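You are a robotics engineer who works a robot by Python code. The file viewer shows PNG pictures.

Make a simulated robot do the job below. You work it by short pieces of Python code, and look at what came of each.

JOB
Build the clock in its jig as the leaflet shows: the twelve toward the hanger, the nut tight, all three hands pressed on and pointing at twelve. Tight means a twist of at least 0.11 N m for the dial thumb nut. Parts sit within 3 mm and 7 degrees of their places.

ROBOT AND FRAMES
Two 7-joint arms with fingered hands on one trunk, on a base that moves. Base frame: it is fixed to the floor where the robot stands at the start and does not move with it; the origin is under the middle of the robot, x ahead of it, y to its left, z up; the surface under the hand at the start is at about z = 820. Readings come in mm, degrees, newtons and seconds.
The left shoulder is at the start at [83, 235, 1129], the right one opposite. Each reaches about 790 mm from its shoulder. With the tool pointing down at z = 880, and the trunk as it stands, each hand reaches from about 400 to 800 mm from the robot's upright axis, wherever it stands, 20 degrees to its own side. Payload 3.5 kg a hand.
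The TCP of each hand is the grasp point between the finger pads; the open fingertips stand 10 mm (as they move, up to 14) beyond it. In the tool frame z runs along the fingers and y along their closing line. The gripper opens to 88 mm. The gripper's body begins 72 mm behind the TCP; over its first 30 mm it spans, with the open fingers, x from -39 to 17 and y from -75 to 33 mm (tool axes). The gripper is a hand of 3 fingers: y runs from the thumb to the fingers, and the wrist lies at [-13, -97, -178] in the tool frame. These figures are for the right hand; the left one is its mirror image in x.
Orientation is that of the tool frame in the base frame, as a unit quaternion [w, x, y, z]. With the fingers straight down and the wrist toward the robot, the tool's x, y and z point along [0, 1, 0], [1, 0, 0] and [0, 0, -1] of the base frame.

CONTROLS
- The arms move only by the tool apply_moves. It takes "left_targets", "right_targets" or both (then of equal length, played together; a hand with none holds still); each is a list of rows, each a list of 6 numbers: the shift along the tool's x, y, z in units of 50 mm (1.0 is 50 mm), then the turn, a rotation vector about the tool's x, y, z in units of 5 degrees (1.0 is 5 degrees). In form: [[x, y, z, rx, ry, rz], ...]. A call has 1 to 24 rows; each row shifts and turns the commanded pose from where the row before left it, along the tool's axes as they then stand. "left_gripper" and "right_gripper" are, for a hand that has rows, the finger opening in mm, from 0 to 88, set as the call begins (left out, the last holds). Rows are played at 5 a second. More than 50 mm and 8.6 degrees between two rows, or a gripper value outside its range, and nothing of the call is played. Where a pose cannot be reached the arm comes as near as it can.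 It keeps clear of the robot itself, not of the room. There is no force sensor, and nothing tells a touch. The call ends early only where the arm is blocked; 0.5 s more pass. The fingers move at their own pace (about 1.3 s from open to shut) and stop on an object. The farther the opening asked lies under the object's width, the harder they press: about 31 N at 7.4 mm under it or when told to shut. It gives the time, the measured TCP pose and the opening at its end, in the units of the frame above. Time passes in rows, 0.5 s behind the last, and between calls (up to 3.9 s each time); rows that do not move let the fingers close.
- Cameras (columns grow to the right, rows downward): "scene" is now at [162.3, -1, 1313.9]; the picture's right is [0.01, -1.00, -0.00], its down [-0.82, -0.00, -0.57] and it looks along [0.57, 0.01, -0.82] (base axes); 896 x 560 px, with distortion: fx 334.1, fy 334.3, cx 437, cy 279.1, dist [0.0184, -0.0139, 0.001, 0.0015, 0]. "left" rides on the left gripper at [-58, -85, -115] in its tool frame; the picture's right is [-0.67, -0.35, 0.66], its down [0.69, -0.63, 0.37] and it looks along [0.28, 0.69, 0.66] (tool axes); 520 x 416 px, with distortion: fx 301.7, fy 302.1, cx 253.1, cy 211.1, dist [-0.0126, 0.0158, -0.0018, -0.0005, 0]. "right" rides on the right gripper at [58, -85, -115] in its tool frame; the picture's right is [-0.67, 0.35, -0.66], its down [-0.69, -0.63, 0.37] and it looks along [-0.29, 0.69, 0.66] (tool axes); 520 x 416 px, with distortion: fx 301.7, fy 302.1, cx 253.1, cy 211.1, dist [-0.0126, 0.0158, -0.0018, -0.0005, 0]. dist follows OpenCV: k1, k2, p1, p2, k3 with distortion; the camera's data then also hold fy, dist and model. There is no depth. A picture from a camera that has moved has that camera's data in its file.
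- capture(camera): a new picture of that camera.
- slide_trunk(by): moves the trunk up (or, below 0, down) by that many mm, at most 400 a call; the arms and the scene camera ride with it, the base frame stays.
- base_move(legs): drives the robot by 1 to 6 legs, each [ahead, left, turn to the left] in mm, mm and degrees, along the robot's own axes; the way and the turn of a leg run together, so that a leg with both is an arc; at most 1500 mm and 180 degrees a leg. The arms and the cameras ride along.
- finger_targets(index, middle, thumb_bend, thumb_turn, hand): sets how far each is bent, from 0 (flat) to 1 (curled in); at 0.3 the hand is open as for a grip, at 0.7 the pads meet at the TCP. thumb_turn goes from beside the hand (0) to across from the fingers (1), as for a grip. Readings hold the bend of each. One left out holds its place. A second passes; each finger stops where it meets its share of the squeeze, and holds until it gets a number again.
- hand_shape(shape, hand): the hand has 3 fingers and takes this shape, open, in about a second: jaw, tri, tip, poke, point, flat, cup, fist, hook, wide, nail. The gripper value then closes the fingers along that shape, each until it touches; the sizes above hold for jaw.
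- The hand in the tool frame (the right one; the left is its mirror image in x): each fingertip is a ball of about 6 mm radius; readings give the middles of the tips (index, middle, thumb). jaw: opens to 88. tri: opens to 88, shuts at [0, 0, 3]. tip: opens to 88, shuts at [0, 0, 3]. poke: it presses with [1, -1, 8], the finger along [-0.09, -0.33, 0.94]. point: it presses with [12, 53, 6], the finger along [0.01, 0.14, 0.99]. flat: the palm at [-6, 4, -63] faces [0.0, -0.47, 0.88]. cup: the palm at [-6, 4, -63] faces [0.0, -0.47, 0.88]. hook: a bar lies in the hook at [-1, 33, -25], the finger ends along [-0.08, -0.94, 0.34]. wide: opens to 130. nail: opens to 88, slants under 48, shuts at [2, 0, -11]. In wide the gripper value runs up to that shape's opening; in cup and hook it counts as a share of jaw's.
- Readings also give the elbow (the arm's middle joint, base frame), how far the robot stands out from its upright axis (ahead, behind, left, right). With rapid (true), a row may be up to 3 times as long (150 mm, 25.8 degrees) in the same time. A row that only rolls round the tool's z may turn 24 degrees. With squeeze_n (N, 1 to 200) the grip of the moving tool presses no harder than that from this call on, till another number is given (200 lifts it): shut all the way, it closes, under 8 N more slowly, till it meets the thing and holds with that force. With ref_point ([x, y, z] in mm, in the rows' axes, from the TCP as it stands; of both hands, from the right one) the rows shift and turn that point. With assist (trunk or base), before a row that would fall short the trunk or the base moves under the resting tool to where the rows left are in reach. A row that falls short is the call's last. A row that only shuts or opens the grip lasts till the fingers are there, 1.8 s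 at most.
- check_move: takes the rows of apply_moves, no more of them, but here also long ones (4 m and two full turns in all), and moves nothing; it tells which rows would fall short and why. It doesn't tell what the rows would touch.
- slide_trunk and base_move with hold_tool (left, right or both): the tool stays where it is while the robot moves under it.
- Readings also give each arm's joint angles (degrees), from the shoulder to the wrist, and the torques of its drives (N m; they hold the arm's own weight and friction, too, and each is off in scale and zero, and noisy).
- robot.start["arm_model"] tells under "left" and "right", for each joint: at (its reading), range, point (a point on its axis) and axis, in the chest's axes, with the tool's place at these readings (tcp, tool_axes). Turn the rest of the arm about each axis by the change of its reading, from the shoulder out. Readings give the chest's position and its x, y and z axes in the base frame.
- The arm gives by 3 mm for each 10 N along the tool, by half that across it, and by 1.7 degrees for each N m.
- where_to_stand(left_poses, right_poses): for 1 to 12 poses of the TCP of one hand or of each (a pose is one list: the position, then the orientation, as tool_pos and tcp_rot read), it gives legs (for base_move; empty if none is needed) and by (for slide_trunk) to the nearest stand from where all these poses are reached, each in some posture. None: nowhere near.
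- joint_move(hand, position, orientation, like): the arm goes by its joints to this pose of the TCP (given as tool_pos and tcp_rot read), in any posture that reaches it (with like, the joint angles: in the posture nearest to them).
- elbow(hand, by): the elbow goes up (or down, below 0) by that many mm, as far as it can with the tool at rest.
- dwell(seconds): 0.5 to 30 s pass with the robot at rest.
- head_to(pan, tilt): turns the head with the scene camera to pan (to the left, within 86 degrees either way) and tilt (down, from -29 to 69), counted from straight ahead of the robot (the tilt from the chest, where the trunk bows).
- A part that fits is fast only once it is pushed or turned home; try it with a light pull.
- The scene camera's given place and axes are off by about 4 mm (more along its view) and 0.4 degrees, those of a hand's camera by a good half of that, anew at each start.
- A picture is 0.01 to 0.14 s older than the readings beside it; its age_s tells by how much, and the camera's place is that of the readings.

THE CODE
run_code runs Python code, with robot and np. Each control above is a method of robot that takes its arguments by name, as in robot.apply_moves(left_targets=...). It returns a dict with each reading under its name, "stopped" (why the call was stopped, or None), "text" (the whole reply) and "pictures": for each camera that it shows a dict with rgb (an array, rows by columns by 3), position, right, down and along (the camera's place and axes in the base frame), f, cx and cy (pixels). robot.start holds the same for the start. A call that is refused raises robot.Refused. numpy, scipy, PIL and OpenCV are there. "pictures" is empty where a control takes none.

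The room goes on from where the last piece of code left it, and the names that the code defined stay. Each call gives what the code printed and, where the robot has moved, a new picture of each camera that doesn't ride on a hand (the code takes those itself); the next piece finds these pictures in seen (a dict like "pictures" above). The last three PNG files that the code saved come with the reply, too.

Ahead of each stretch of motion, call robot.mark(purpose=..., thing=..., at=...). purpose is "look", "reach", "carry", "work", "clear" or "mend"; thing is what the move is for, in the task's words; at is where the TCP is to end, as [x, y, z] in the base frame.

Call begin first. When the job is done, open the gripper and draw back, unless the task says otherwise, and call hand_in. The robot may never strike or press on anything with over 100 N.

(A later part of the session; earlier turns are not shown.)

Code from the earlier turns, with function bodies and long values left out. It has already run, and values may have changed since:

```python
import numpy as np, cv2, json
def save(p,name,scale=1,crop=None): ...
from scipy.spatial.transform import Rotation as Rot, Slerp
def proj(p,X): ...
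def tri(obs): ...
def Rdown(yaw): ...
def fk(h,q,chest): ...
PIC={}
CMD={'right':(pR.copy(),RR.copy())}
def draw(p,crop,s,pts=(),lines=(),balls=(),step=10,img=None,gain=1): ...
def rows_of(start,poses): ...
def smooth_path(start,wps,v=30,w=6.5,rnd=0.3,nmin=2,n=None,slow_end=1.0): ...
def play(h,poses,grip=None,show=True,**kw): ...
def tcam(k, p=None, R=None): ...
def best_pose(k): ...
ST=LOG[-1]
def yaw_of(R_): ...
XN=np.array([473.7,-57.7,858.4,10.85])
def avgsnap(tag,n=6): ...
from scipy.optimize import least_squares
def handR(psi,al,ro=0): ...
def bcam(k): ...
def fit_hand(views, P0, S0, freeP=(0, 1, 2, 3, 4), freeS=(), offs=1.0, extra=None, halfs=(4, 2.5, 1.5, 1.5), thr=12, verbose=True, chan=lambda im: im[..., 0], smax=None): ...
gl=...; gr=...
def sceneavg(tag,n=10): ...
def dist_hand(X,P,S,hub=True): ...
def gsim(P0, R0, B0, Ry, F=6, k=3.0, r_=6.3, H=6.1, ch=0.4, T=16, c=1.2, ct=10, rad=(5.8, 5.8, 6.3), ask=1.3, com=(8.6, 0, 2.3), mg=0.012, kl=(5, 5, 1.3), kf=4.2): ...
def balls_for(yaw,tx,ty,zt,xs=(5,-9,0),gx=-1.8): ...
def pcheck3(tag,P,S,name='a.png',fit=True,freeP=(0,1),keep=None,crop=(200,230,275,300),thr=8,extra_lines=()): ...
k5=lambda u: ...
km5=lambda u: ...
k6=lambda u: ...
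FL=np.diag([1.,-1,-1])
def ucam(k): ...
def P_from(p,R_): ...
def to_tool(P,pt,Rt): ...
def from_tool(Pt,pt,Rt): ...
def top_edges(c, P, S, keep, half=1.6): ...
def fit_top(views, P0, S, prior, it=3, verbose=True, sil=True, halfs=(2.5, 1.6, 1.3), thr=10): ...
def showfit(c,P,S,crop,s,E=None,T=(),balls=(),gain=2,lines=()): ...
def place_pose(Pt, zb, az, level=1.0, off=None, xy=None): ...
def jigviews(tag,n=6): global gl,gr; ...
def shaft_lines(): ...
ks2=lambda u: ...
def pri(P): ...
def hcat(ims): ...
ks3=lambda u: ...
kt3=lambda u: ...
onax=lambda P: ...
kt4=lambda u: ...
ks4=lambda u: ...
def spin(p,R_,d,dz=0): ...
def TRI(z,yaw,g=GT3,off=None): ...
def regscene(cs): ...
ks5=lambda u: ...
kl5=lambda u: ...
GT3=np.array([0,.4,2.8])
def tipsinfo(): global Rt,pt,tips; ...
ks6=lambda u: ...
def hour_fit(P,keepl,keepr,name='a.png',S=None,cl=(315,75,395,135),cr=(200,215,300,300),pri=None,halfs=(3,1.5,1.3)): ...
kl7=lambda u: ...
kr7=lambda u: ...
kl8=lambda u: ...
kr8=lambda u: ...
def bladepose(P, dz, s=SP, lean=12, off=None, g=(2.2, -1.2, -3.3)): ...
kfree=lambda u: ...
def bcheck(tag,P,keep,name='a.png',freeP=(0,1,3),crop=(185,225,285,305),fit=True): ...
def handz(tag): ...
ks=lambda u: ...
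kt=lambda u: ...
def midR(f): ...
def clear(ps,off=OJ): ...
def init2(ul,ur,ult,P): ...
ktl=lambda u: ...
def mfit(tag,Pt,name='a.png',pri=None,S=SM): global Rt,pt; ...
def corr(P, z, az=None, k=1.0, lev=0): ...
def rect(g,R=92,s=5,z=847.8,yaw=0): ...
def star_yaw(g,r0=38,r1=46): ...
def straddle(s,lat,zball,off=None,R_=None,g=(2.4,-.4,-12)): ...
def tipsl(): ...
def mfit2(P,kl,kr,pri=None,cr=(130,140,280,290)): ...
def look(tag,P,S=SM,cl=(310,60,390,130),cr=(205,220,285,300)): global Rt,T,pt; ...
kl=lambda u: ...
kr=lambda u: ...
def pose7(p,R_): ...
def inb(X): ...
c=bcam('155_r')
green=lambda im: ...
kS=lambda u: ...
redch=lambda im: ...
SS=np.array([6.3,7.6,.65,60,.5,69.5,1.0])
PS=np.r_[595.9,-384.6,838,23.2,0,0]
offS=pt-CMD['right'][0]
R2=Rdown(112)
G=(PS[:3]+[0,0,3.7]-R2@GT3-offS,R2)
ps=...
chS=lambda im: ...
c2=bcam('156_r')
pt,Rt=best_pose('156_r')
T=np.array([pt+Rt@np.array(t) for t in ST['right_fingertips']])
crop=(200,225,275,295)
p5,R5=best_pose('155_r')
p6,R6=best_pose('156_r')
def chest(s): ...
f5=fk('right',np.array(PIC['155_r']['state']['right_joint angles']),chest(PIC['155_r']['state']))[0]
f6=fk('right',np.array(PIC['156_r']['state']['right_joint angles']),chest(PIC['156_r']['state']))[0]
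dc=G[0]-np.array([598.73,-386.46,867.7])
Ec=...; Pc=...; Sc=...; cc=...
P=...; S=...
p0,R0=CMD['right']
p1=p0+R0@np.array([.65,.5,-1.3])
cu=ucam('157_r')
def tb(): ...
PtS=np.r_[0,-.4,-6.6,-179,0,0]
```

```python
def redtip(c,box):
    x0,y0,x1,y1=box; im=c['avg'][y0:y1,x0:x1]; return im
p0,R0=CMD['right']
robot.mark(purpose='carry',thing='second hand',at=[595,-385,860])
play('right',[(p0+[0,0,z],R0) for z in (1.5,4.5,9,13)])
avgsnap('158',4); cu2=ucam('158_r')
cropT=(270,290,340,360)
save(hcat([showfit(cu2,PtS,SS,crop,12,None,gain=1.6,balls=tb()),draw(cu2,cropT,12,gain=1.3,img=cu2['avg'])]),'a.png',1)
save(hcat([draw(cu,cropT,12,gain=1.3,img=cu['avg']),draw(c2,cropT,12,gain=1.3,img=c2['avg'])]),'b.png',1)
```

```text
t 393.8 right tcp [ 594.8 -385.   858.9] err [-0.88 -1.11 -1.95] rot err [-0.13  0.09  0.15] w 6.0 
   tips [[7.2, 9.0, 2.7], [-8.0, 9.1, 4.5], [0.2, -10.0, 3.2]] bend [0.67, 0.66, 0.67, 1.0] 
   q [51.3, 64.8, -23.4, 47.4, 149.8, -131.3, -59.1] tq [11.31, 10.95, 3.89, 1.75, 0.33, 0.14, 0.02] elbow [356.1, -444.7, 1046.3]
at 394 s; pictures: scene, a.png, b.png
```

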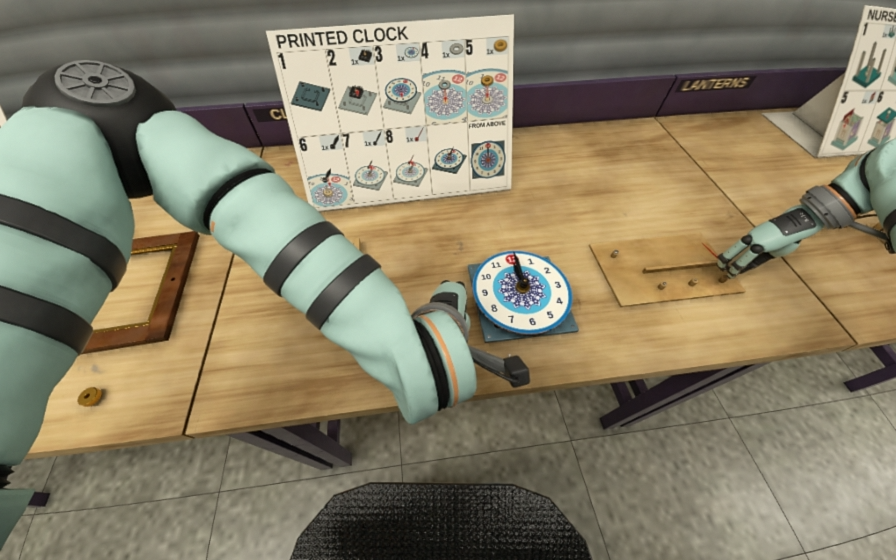

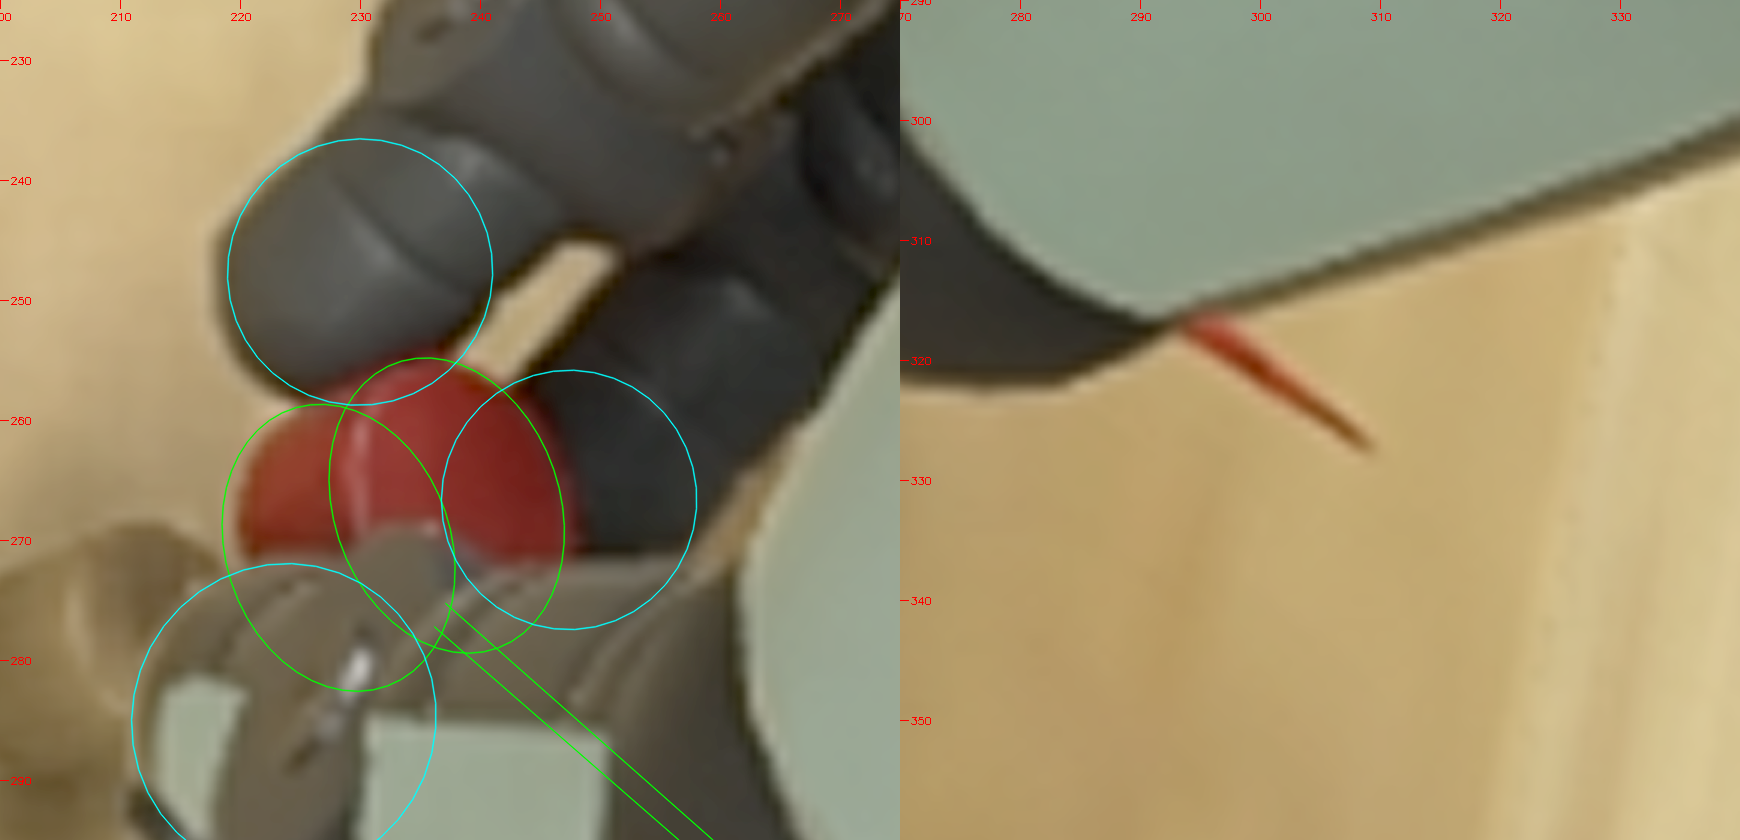

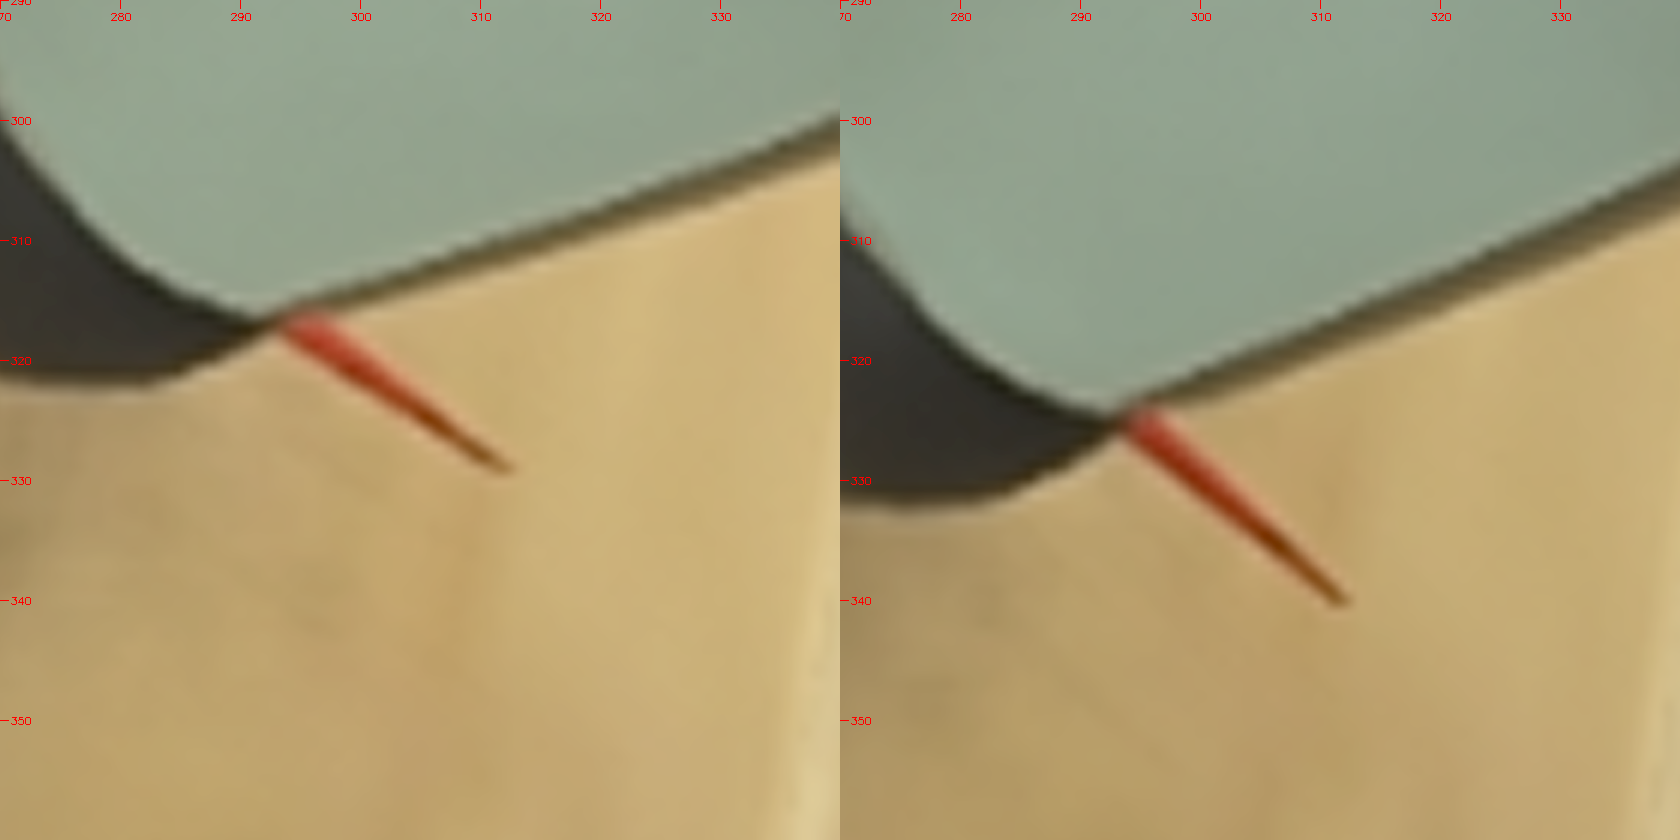

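```python
def tipfit(c,uv,base,L=69.5,P0=(-179,0)):
    s=least_squares(lambda x:proj(c,base+handR(x[0],x[1])@[L,0,.5])-uv,P0); return s.x
b0=np.array([0.96-.3,-.95,-1.5-3.7]); 
print('before grip',tipfit(ucam('156_r'),(312.8,340.5),b0),'gripped',tipfit(cu,(313,329.5),PtS[:3]))
base=np.array([-.3,-.7,-6.2]); yp=tipfit(cu2,(309.8,327.7),base); print('lifted',yp)
PtS=np.r_[base,np.clip(yp[0],-180,-168),np.clip(yp[1],-6,6),0]
OF=np.array([-1.2,-1.6,-2.3])
H=place_pose(PtS,887,23.2,level=.7,off=OF); print(H[0],yaw_of(H[1]))
p0,R0=CMD['right']
ps=smooth_path(CMD['right'],[(p0+[-6,18,28],R0),(H[0]+[14,-42,8],H[1]),H],v=45,rnd=.6)
t=robot.check_move(right_targets=rows_of(CMD['right'],ps))['text']; print(len(ps),t.split('\n')[0])
if t.startswith('every'):
    robot.mark(purpose='carry',thing='second hand',at=[float(x) for x in H[0].round()])
    play('right',ps)
    jigviews('159',4); pt,Rt=gr['tool']; Pw=from_tool(PtS,pt,Rt); print(Pw)
    cl=(295,40,395,125); cr=(200,225,320,340)
    save(hcat([showfit(gl,Pw,SS,cl,10,None,gain=1.8,lines=shaft_lines()),showfit(gr,Pw,SS,cr,7,None,gain=1.8,lines=shaft_lines())]),'a.png',1)
    save(hcat([draw(gl,cl,10,gain=1.8,img=gl['avg']),draw(gr,cr,7,gain=1.8,img=gr['avg'])]),'b.png',1)
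```

```text
before grip [-178.82   -0.01] gripped [-172.21   -0.42]
lifted [-171.11   -3.21]
[474.52 -56.74 895.48] 104.3153699418287
11 every row is in reach
t 397.0 right tcp [476.6 -57.8 893.5] err [ 2.08 -1.06 -1.98] rot err [ 0.16  0.23 -0.17] w 6.1 
   tips [[7.2, 9.0, 2.7], [-7.9, 9.3, 4.1], [0.8, -9.2, 2.0]] bend [0.67, 0.67, 0.67, 1.0] 
   q [51.0, 51.0, -31.3, 107.6, 116.2, -92.5, -9.9] tq [11.23, 5.38, 5.31, 1.85, 0.21, 0.32, 0.03] elbow [367.6, -392.5, 993.3]
dial L [472.04 -55.92 848.22  -0.09  -0.01  23.09] R [473.07 -55.7  847.78   0.12   0.08  22.99] off [ 2.02 -1.49 -2.37]
[476.86 -57.37 886.93  23.22  -1.11   0.23]
at 397 s; pictures: scene, a.png, b.png
```

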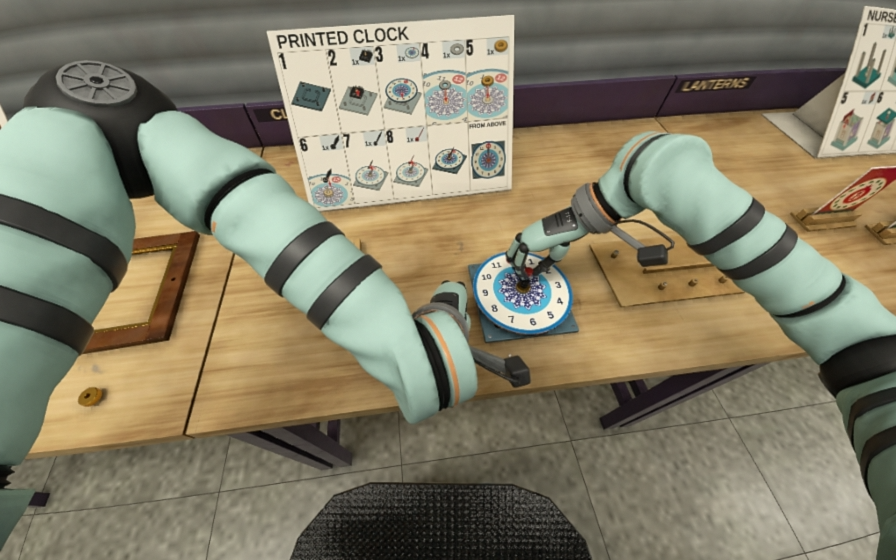

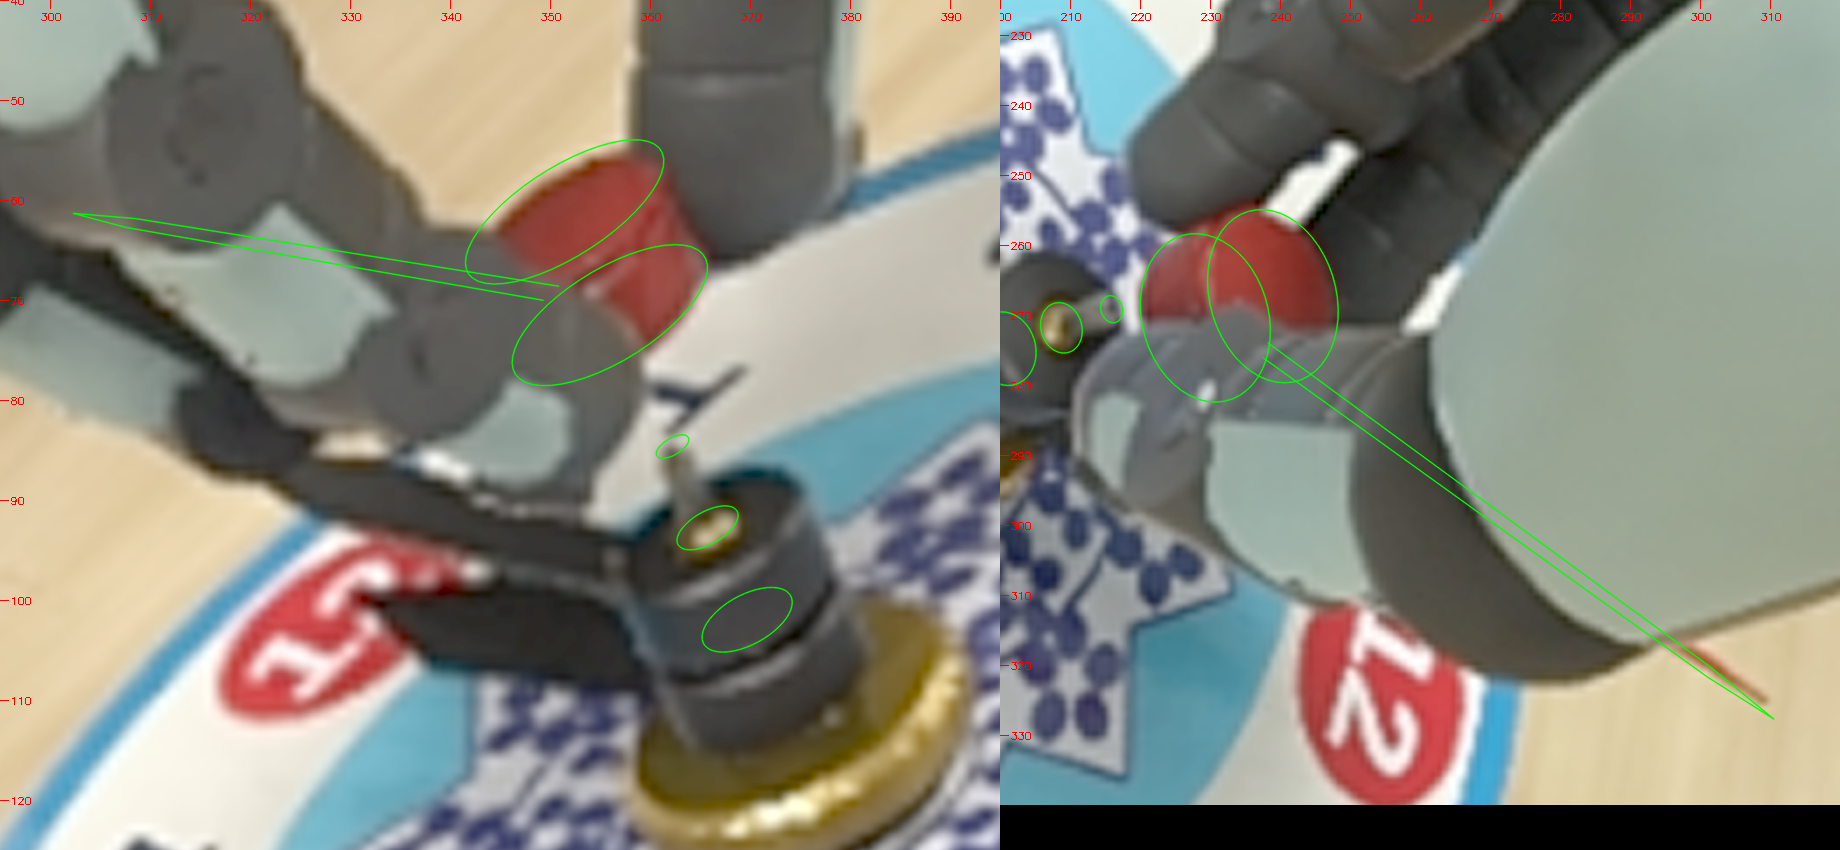

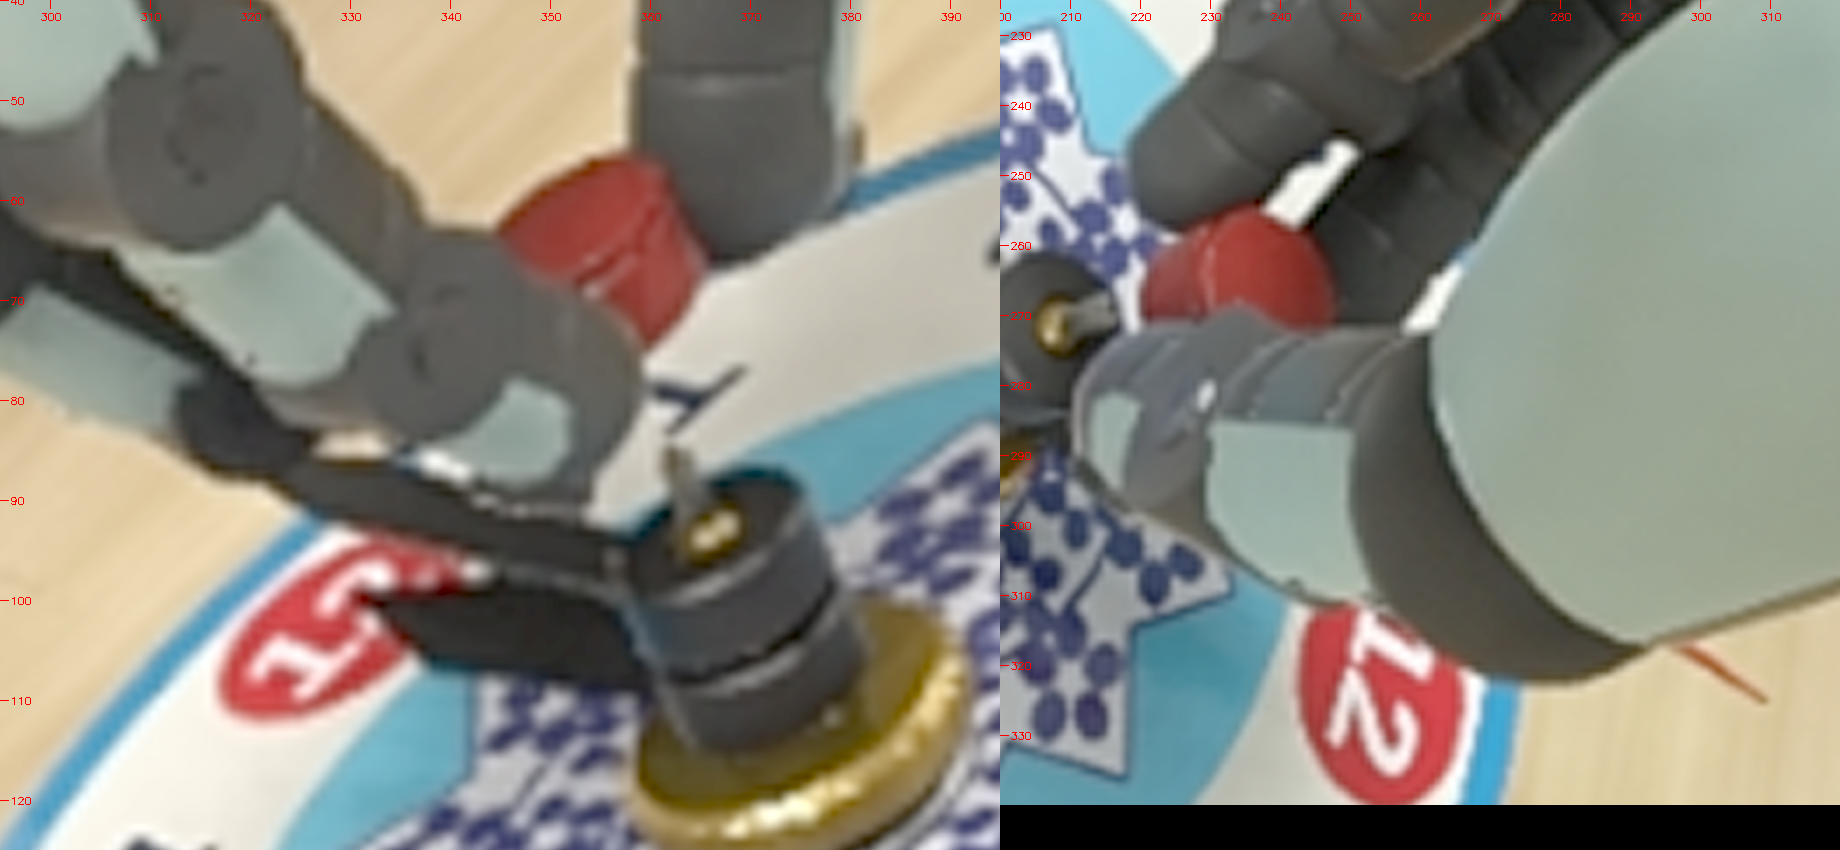

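```python
def redcam(g):
    o=dict(g); a=g['avg']; v=200-1.5*(a[...,0]-a[...,1]); o['avg']=np.repeat(v[...,None],3,2); o['rgb']=o['avg']; return o
def findtip(g,guess,r=9):
    a=g['avg']; x0,y0=int(guess[0])-r-8,int(guess[1])-r-6; sub=a[y0:y0+2*r+10,x0:x0+2*r+12]
    bg=np.median(sub.reshape(-1,3),0); v=(sub[...,0]-sub[...,1])-(bg[0]-bg[1])+.5*(bg[1]-sub[...,1])*(sub[...,0]>sub[...,1]*1.25)
    ys,xs=np.nonzero((v>14)&(sub[...,0]>sub[...,1]*1.28)); w=v[ys,xs]; Q=np.c_[xs+x0,ys+y0].astype(float); m=(Q*w[:,None]).sum(0)/w.sum()
    d=np.linalg.svd((Q-m)*np.sqrt(w)[:,None])[2][0]; d*=np.sign(d[0]); return m+d*(((Q-m)@d).max()+.6)
def sfit(P,tipuv,kl,kr,S=None,pri=None,cl=(325,45,390,105),cr=(205,240,265,295)):
    S=SS if S is None else S
    pr=lambda P:list((proj(gr,P[:3]+handR(*P[3:6])@[S[5],0,.5])-tipuv)*.8)+[P[5]/5*.4]+(list(pri(P)) if pri else [])
    P,Es,Ts=fit_top([(redcam(gl),kl,None),(redcam(gr),kr,None)],P,S,pr,halfs=(2.5,1.6,1.4),thr=10)
    save(hcat([showfit(gl,P,S,cl,14,Es[0],gain=1.7,lines=shaft_lines()),showfit(gr,P,S,cr,15,Es[1],gain=1.7,lines=shaft_lines())]),'a.png',1)
    print('off axis',P[:2]-XN[:2],'in tool',to_tool(P,pt,Rt)); return P
tuv=findtip(gr,(309,325)); print(tuv)
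def keepsS(P):
    cL=proj(gl,P[:3]+[0,0,3.6]); cR=proj(gr,P[:3]+[0,0,3.6])
    return (lambda u:(u[:,1]<cL[1]-4.5)|(u[:,0]>cL[0]+6.5)),(lambda u:(u[:,1]<cR[1]+1.5))
kl,kr=keepsS(Pw)
for Hh in (7.0,7.3,7.6):
    SS[1]=Hh; PA=sfit(Pw,tuv,kl,kr)
SS[1]=7.3; PA=sfit(Pw,tuv,kl,kr)
for nm,ul,ur in (('pin top',(362.3,85.3),(215.3,269.4)),('brass top',(366.2,92.8),(208.2,271.7))):
    X,e=tri([(gl,*ul),(gr,*ur)]); print(nm,X,e)
```

```text
[309.51 325.31]
P [476.93 -56.98 886.61  24.27  -0.99  -1.24] dr [0. 0.] sd [0.09 0.09 0.09 0.28 0.61 1.47] n 62 mad 0.18
off axis [3.27 0.51] in tool [  -0.45   -1.05   -6.53 -170.05   -3.1    -1.42]
P [476.98 -56.96 886.36  24.32  -1.03  -1.41] dr [0. 0.] sd [0.09 0.09 0.08 0.28 0.37 1.45] n 61 mad 0.11
off axis [3.32 0.53] in tool [  -0.49   -1.06   -6.79 -170.     -3.14   -1.6 ]
P [477.05 -56.95 886.09  24.4   -1.01  -1.71] dr [0. 0.] sd [0.09 0.09 0.08 0.28 0.31 1.44] n 62 mad 0.12
off axis [3.39 0.54] in tool [  -0.56   -1.05   -7.05 -169.93   -3.12   -1.9 ]
P [476.98 -56.96 886.36  24.32  -1.03  -1.41] dr [0. 0.] sd [0.09 0.09 0.08 0.28 0.37 1.45] n 61 mad 0.11
off axis [3.32 0.53] in tool [  -0.49   -1.06   -6.79 -170.     -3.14   -1.6 ]
pin top [473.73 -57.43 877.63] [0.06, 0.06]
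brass top [473.44 -57.72 871.51] [0.02, 0.02]
at 397 s; pictures: a.png
```

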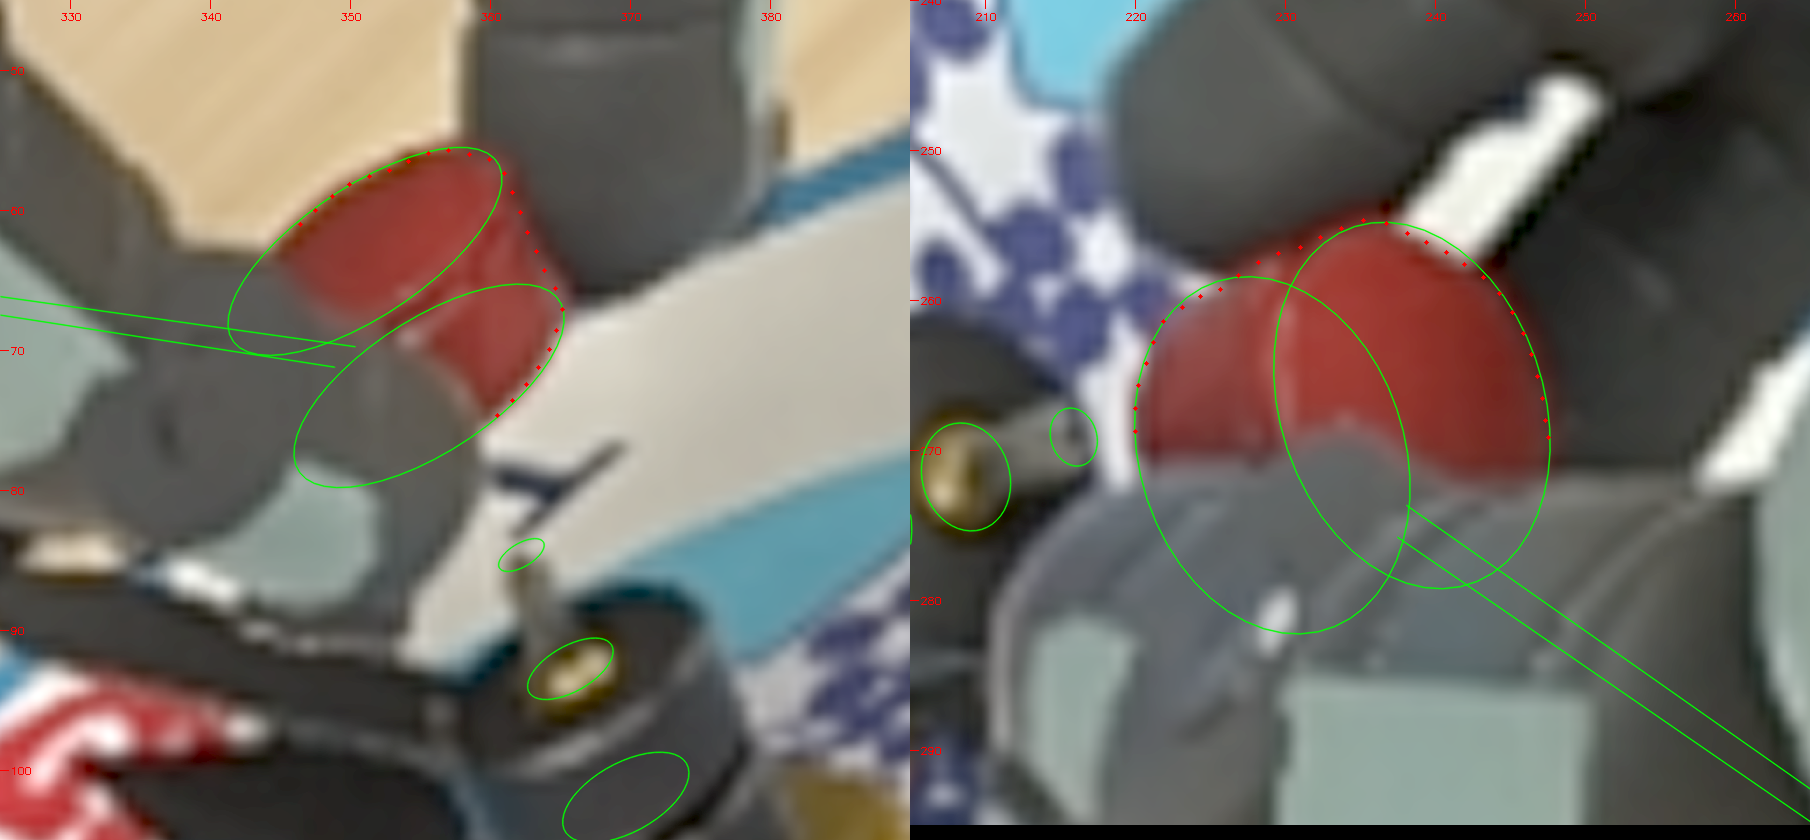

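```python
PtS=to_tool(PA,pt,Rt); L=corr(PA,879.7,23.3,lev=.6); p0,R0=CMD['right']
ps=[(np.r_[p0[:2]+(L[0][:2]-p0[:2])*a,p0[2]+(L[0][2]-p0[2])*b],L[1]) for a,b in ((.5,.15),(.92,.5),(1,.85),(1,1))]
play('right',ps)
def sstep(tag,Pt,pri=None):
    global pt,Rt,tuv
    jigviews(tag,4); pt,Rt=gr['tool']; P=from_tool(Pt,pt,Rt); print('pred',P)
    tuv=findtip(gr,proj(gr,P[:3]+handR(*P[3:6])@[SS[5],0,.5])); print('tip',tuv)
    kl,kr=keepsS(P); cL=proj(gl,P[:3]).astype(int); cl=(cL[0]-35,cL[1]-28,cL[0]+30,cL[1]+32)
    P=sfit(P,tuv,kl,kr,pri=pri,cl=cl)
    save(hcat([draw(gl,(295,50,395,125),10,gain=1.8,img=gl['avg']),draw(gr,(200,230,320,340),7,gain=1.8,img=gr['avg'])]),'b.png',1); return P
PB=sstep('160',PtS)
```

```text
t 398.0 right tcp [471.8 -57.9 887.4] err [ 0.65 -0.52 -1.4 ] rot err [ 0.22  0.25 -0.04] w 6.2 
   tips [[7.2, 9.0, 2.7], [-7.9, 9.3, 4.1], [-1.1, -10.7, 1.7]] bend [0.67, 0.67, 0.67, 1.0] 
   q [48.9, 51.1, -30.4, 108.9, 114.5, -90.6, -10.4] tq [11.32, 5.88, 5.33, 2.22, 0.22, 0.32, 0.04] elbow [364.5, -397.3, 985.6]
dial L [471.96 -55.94 848.28  -0.08  -0.    22.99] R [472.24 -55.34 847.52   0.02  -0.    23.07] off [ 2.36 -1.85 -1.5 ]
pred [473.98 -57.85 880.57  23.37  -0.47  -0.46]
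tip [310.62 316.16]
P [474.14 -57.78 880.73  28.26  -0.47  -2.11] dr [0. 0.] sd [0.09 0.09 0.08 0.28 0.34 1.5 ] n 61 mad 0.2
off axis [ 0.48 -0.28] in tool [  -0.67   -1.09   -6.63 -165.1    -3.22   -3.01]
at 398 s; pictures: scene, a.png, b.png
```

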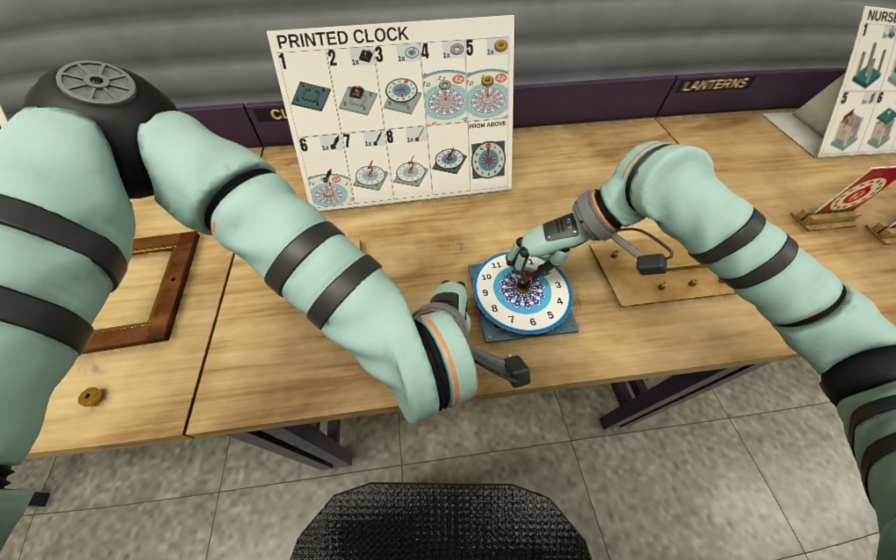

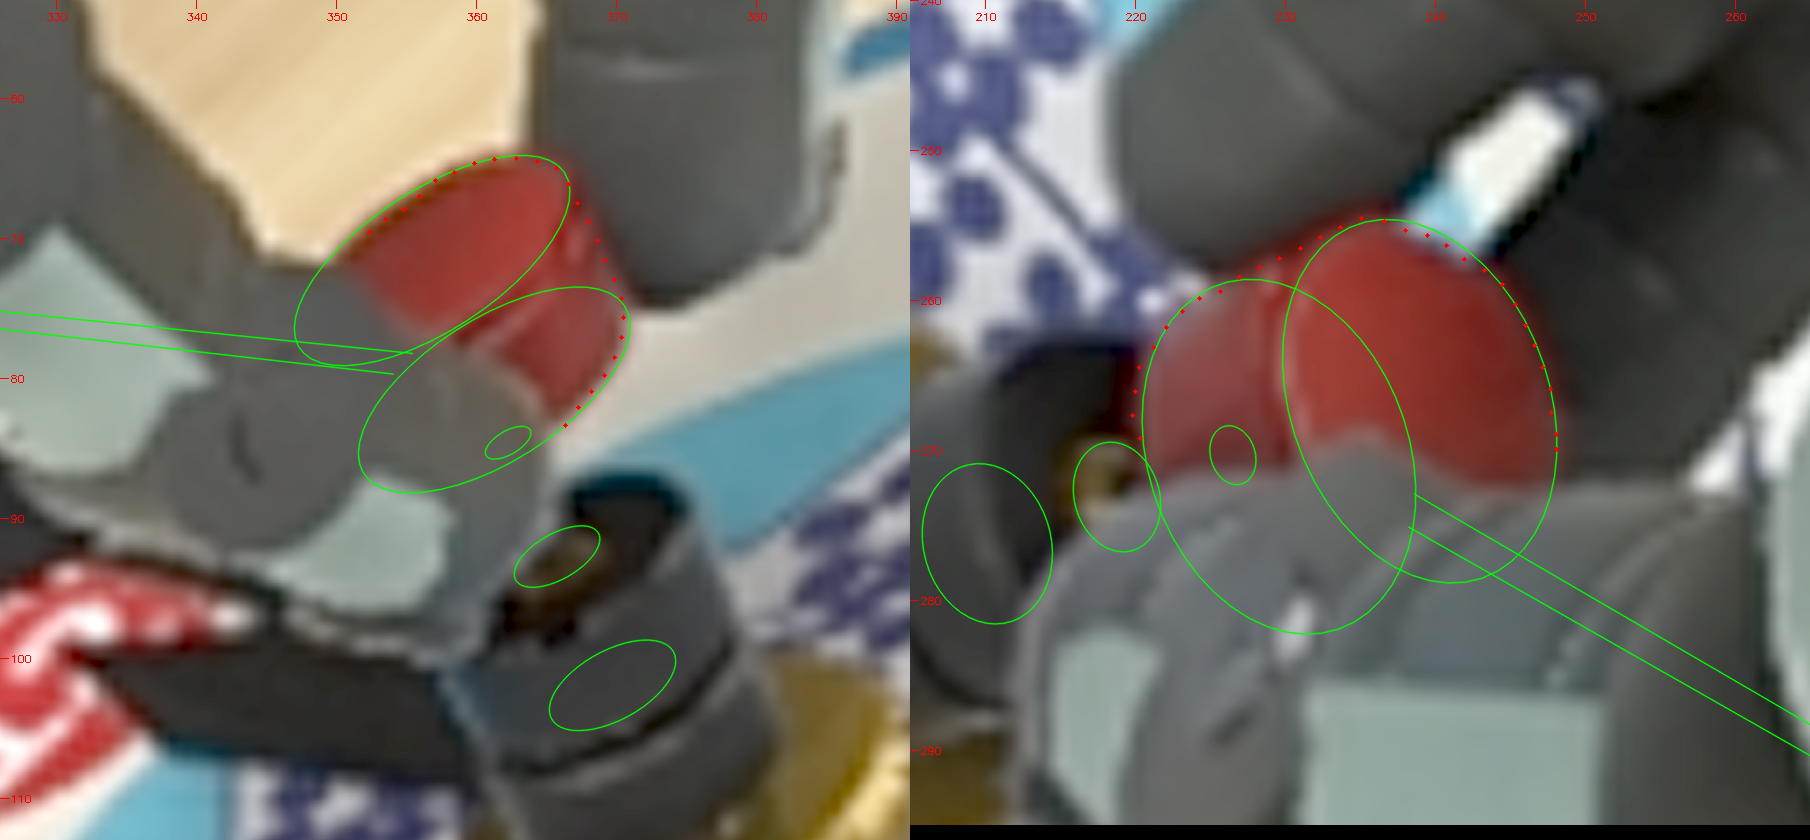

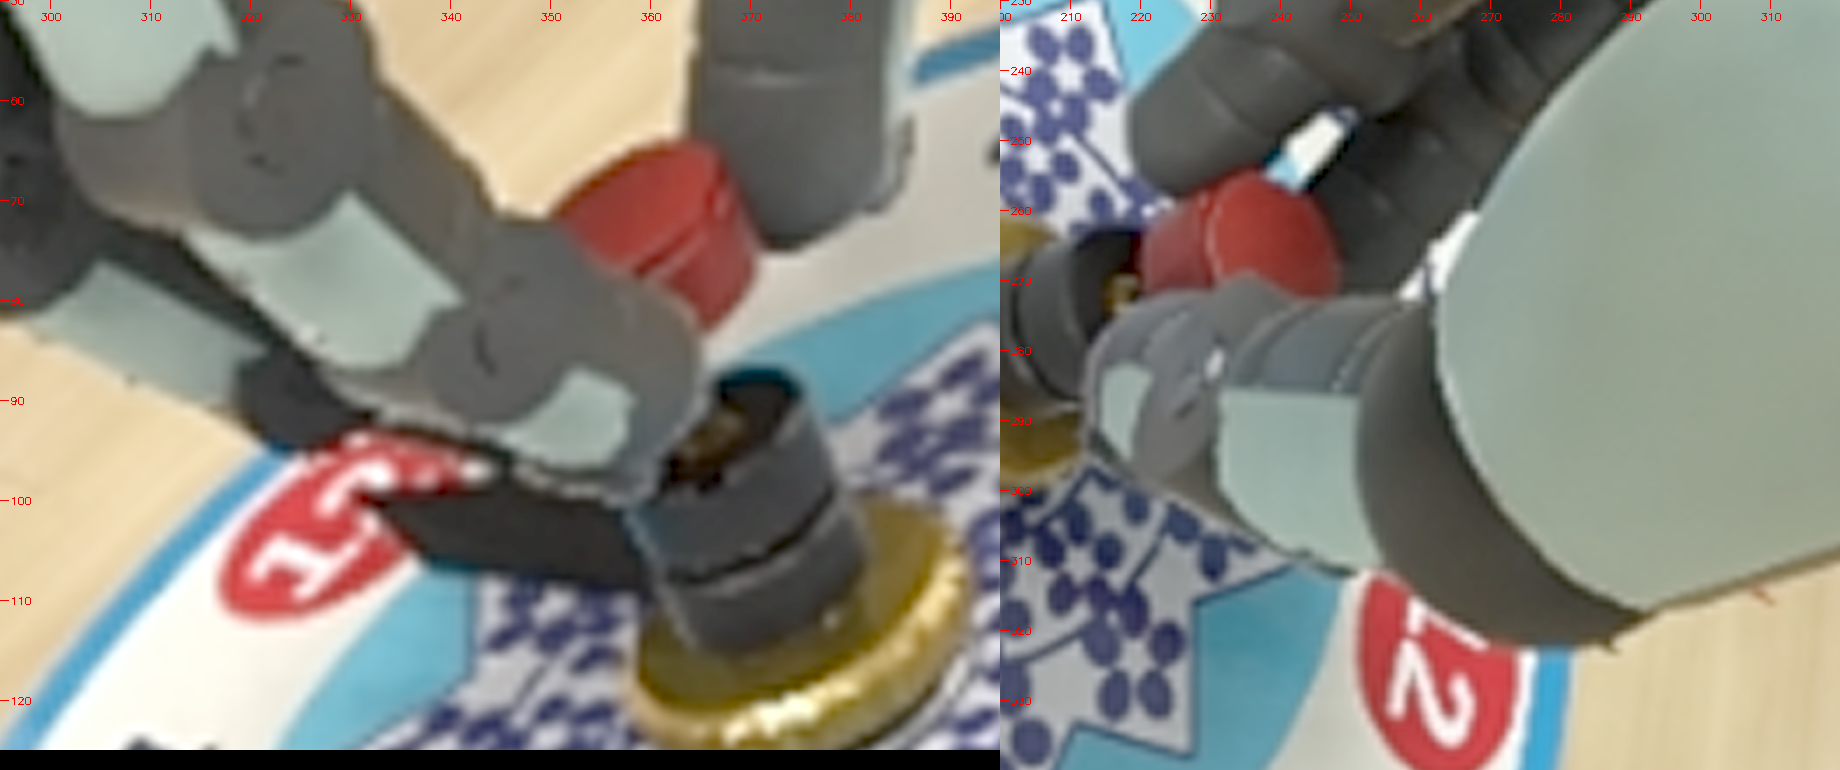

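```python
PtS=to_tool(PB,pt,Rt); L=corr(PB,878.9,23.0,lev=.5); p0,R0=CMD['right']
sl=Slerp([0,1],Rot.from_matrix(np.array([R0,L[1]])))
ps=[(p0+(L[0]-p0)*a,sl(a).as_matrix()) for a in (.3,.75,1,1)]
play('right',ps)
PC=sstep('161',PtS)
```

```text
t 398.9 right tcp [470.1 -58.7 885.7] err [-0.46 -1.54 -1.24] rot err [-0.18  0.5   0.19] w 6.2 
   tips [[7.1, 7.9, 2.9], [-7.9, 9.3, 4.1], [-1.1, -10.7, 1.7]] bend [0.67, 0.67, 0.67, 1.0] 
   q [46.6, 51.0, -29.0, 111.2, 110.2, -88.6, -5.7] tq [10.76, 6.34, 4.95, 2.15, 0.22, 0.35, 0.08] elbow [353.2, -399.1, 979.0]
dial L [471.99 -55.84 848.31  -0.07  -0.01  23.12] R [471.54 -55.95 847.81   0.     0.06  22.98] off [ 1.41 -2.14 -1.49]
pred [472.69 -57.83 878.9   23.15  -0.51  -1.4 ]
code294:7: RuntimeWarning: invalid value encountered in divide
  ys,xs=np.nonzero((v>14)&(sub[...,0]>sub[...,1]*1.28)); w=v[ys,xs]; Q=np.c_[xs+x0,ys+y0].astype(float); m=(Q*w[:,None]).sum(0)/w.sum()
Traceback (most recent call last):
  File "code296", line 6, in <module>
    PC=sstep('161',PtS)
  File "code295", line 8, in sstep
    tuv=findtip(gr,proj(gr,P[:3]+handR(*P[3:6])@[SS[5],0,.5])); print('tip',tuv)
  File "code294", line 8, in findtip
    d=np.linalg.svd((Q-m)*np.sqrt(w)[:,None])[2][0]; d*=np.sign(d[0]); return m+d*(((Q-m)@d).max()+.6)
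                                                                                   ~~~~~~~~~~~~~^^
ValueError: zero-size array to reduction operation maximum which has no identity
at 399 s; pictures: scene
```

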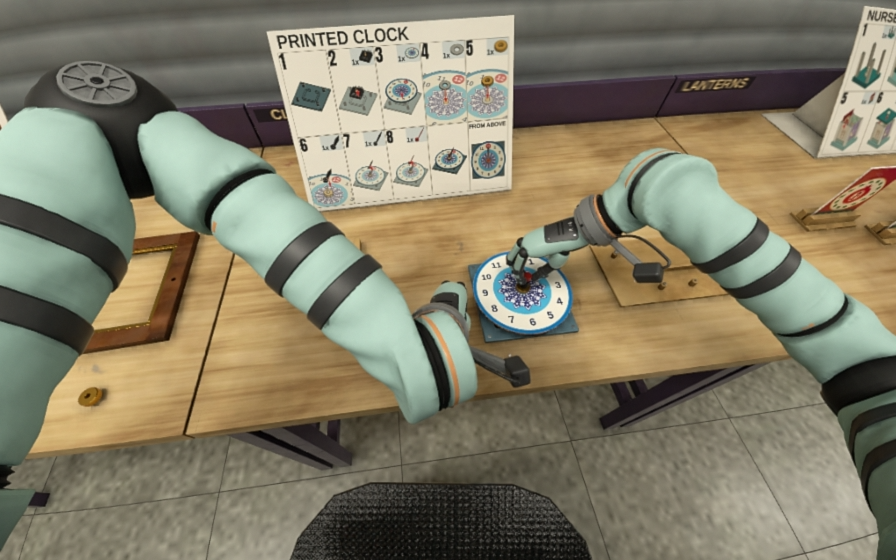

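```python
P=from_tool(PtS,pt,Rt); sceneavg('161'); s=PIC['161_s']; sc=dict(s); sc['cx']=s['cx']+4.02; sc['cy']=s['cy']-1.2
save(hcat([showfit(gl,P,SS,(285,45,395,125),9,None,gain=2.2),showfit(gr,P,SS,(200,230,335,340),6.5,None,gain=2)]),'a.png',1)
save(hcat([draw(gl,(285,45,395,125),9,gain=2.2,img=gl['avg']),draw(gr,(200,230,335,340),6,gain=2,img=gr['avg'])]),'b.png',1)
save(draw(sc,(490,225,570,300),12,gain=1.6,img=s['avg']),'c.png',1)
```

```text
at 399 s; pictures: a.png, b.png, c.png
```

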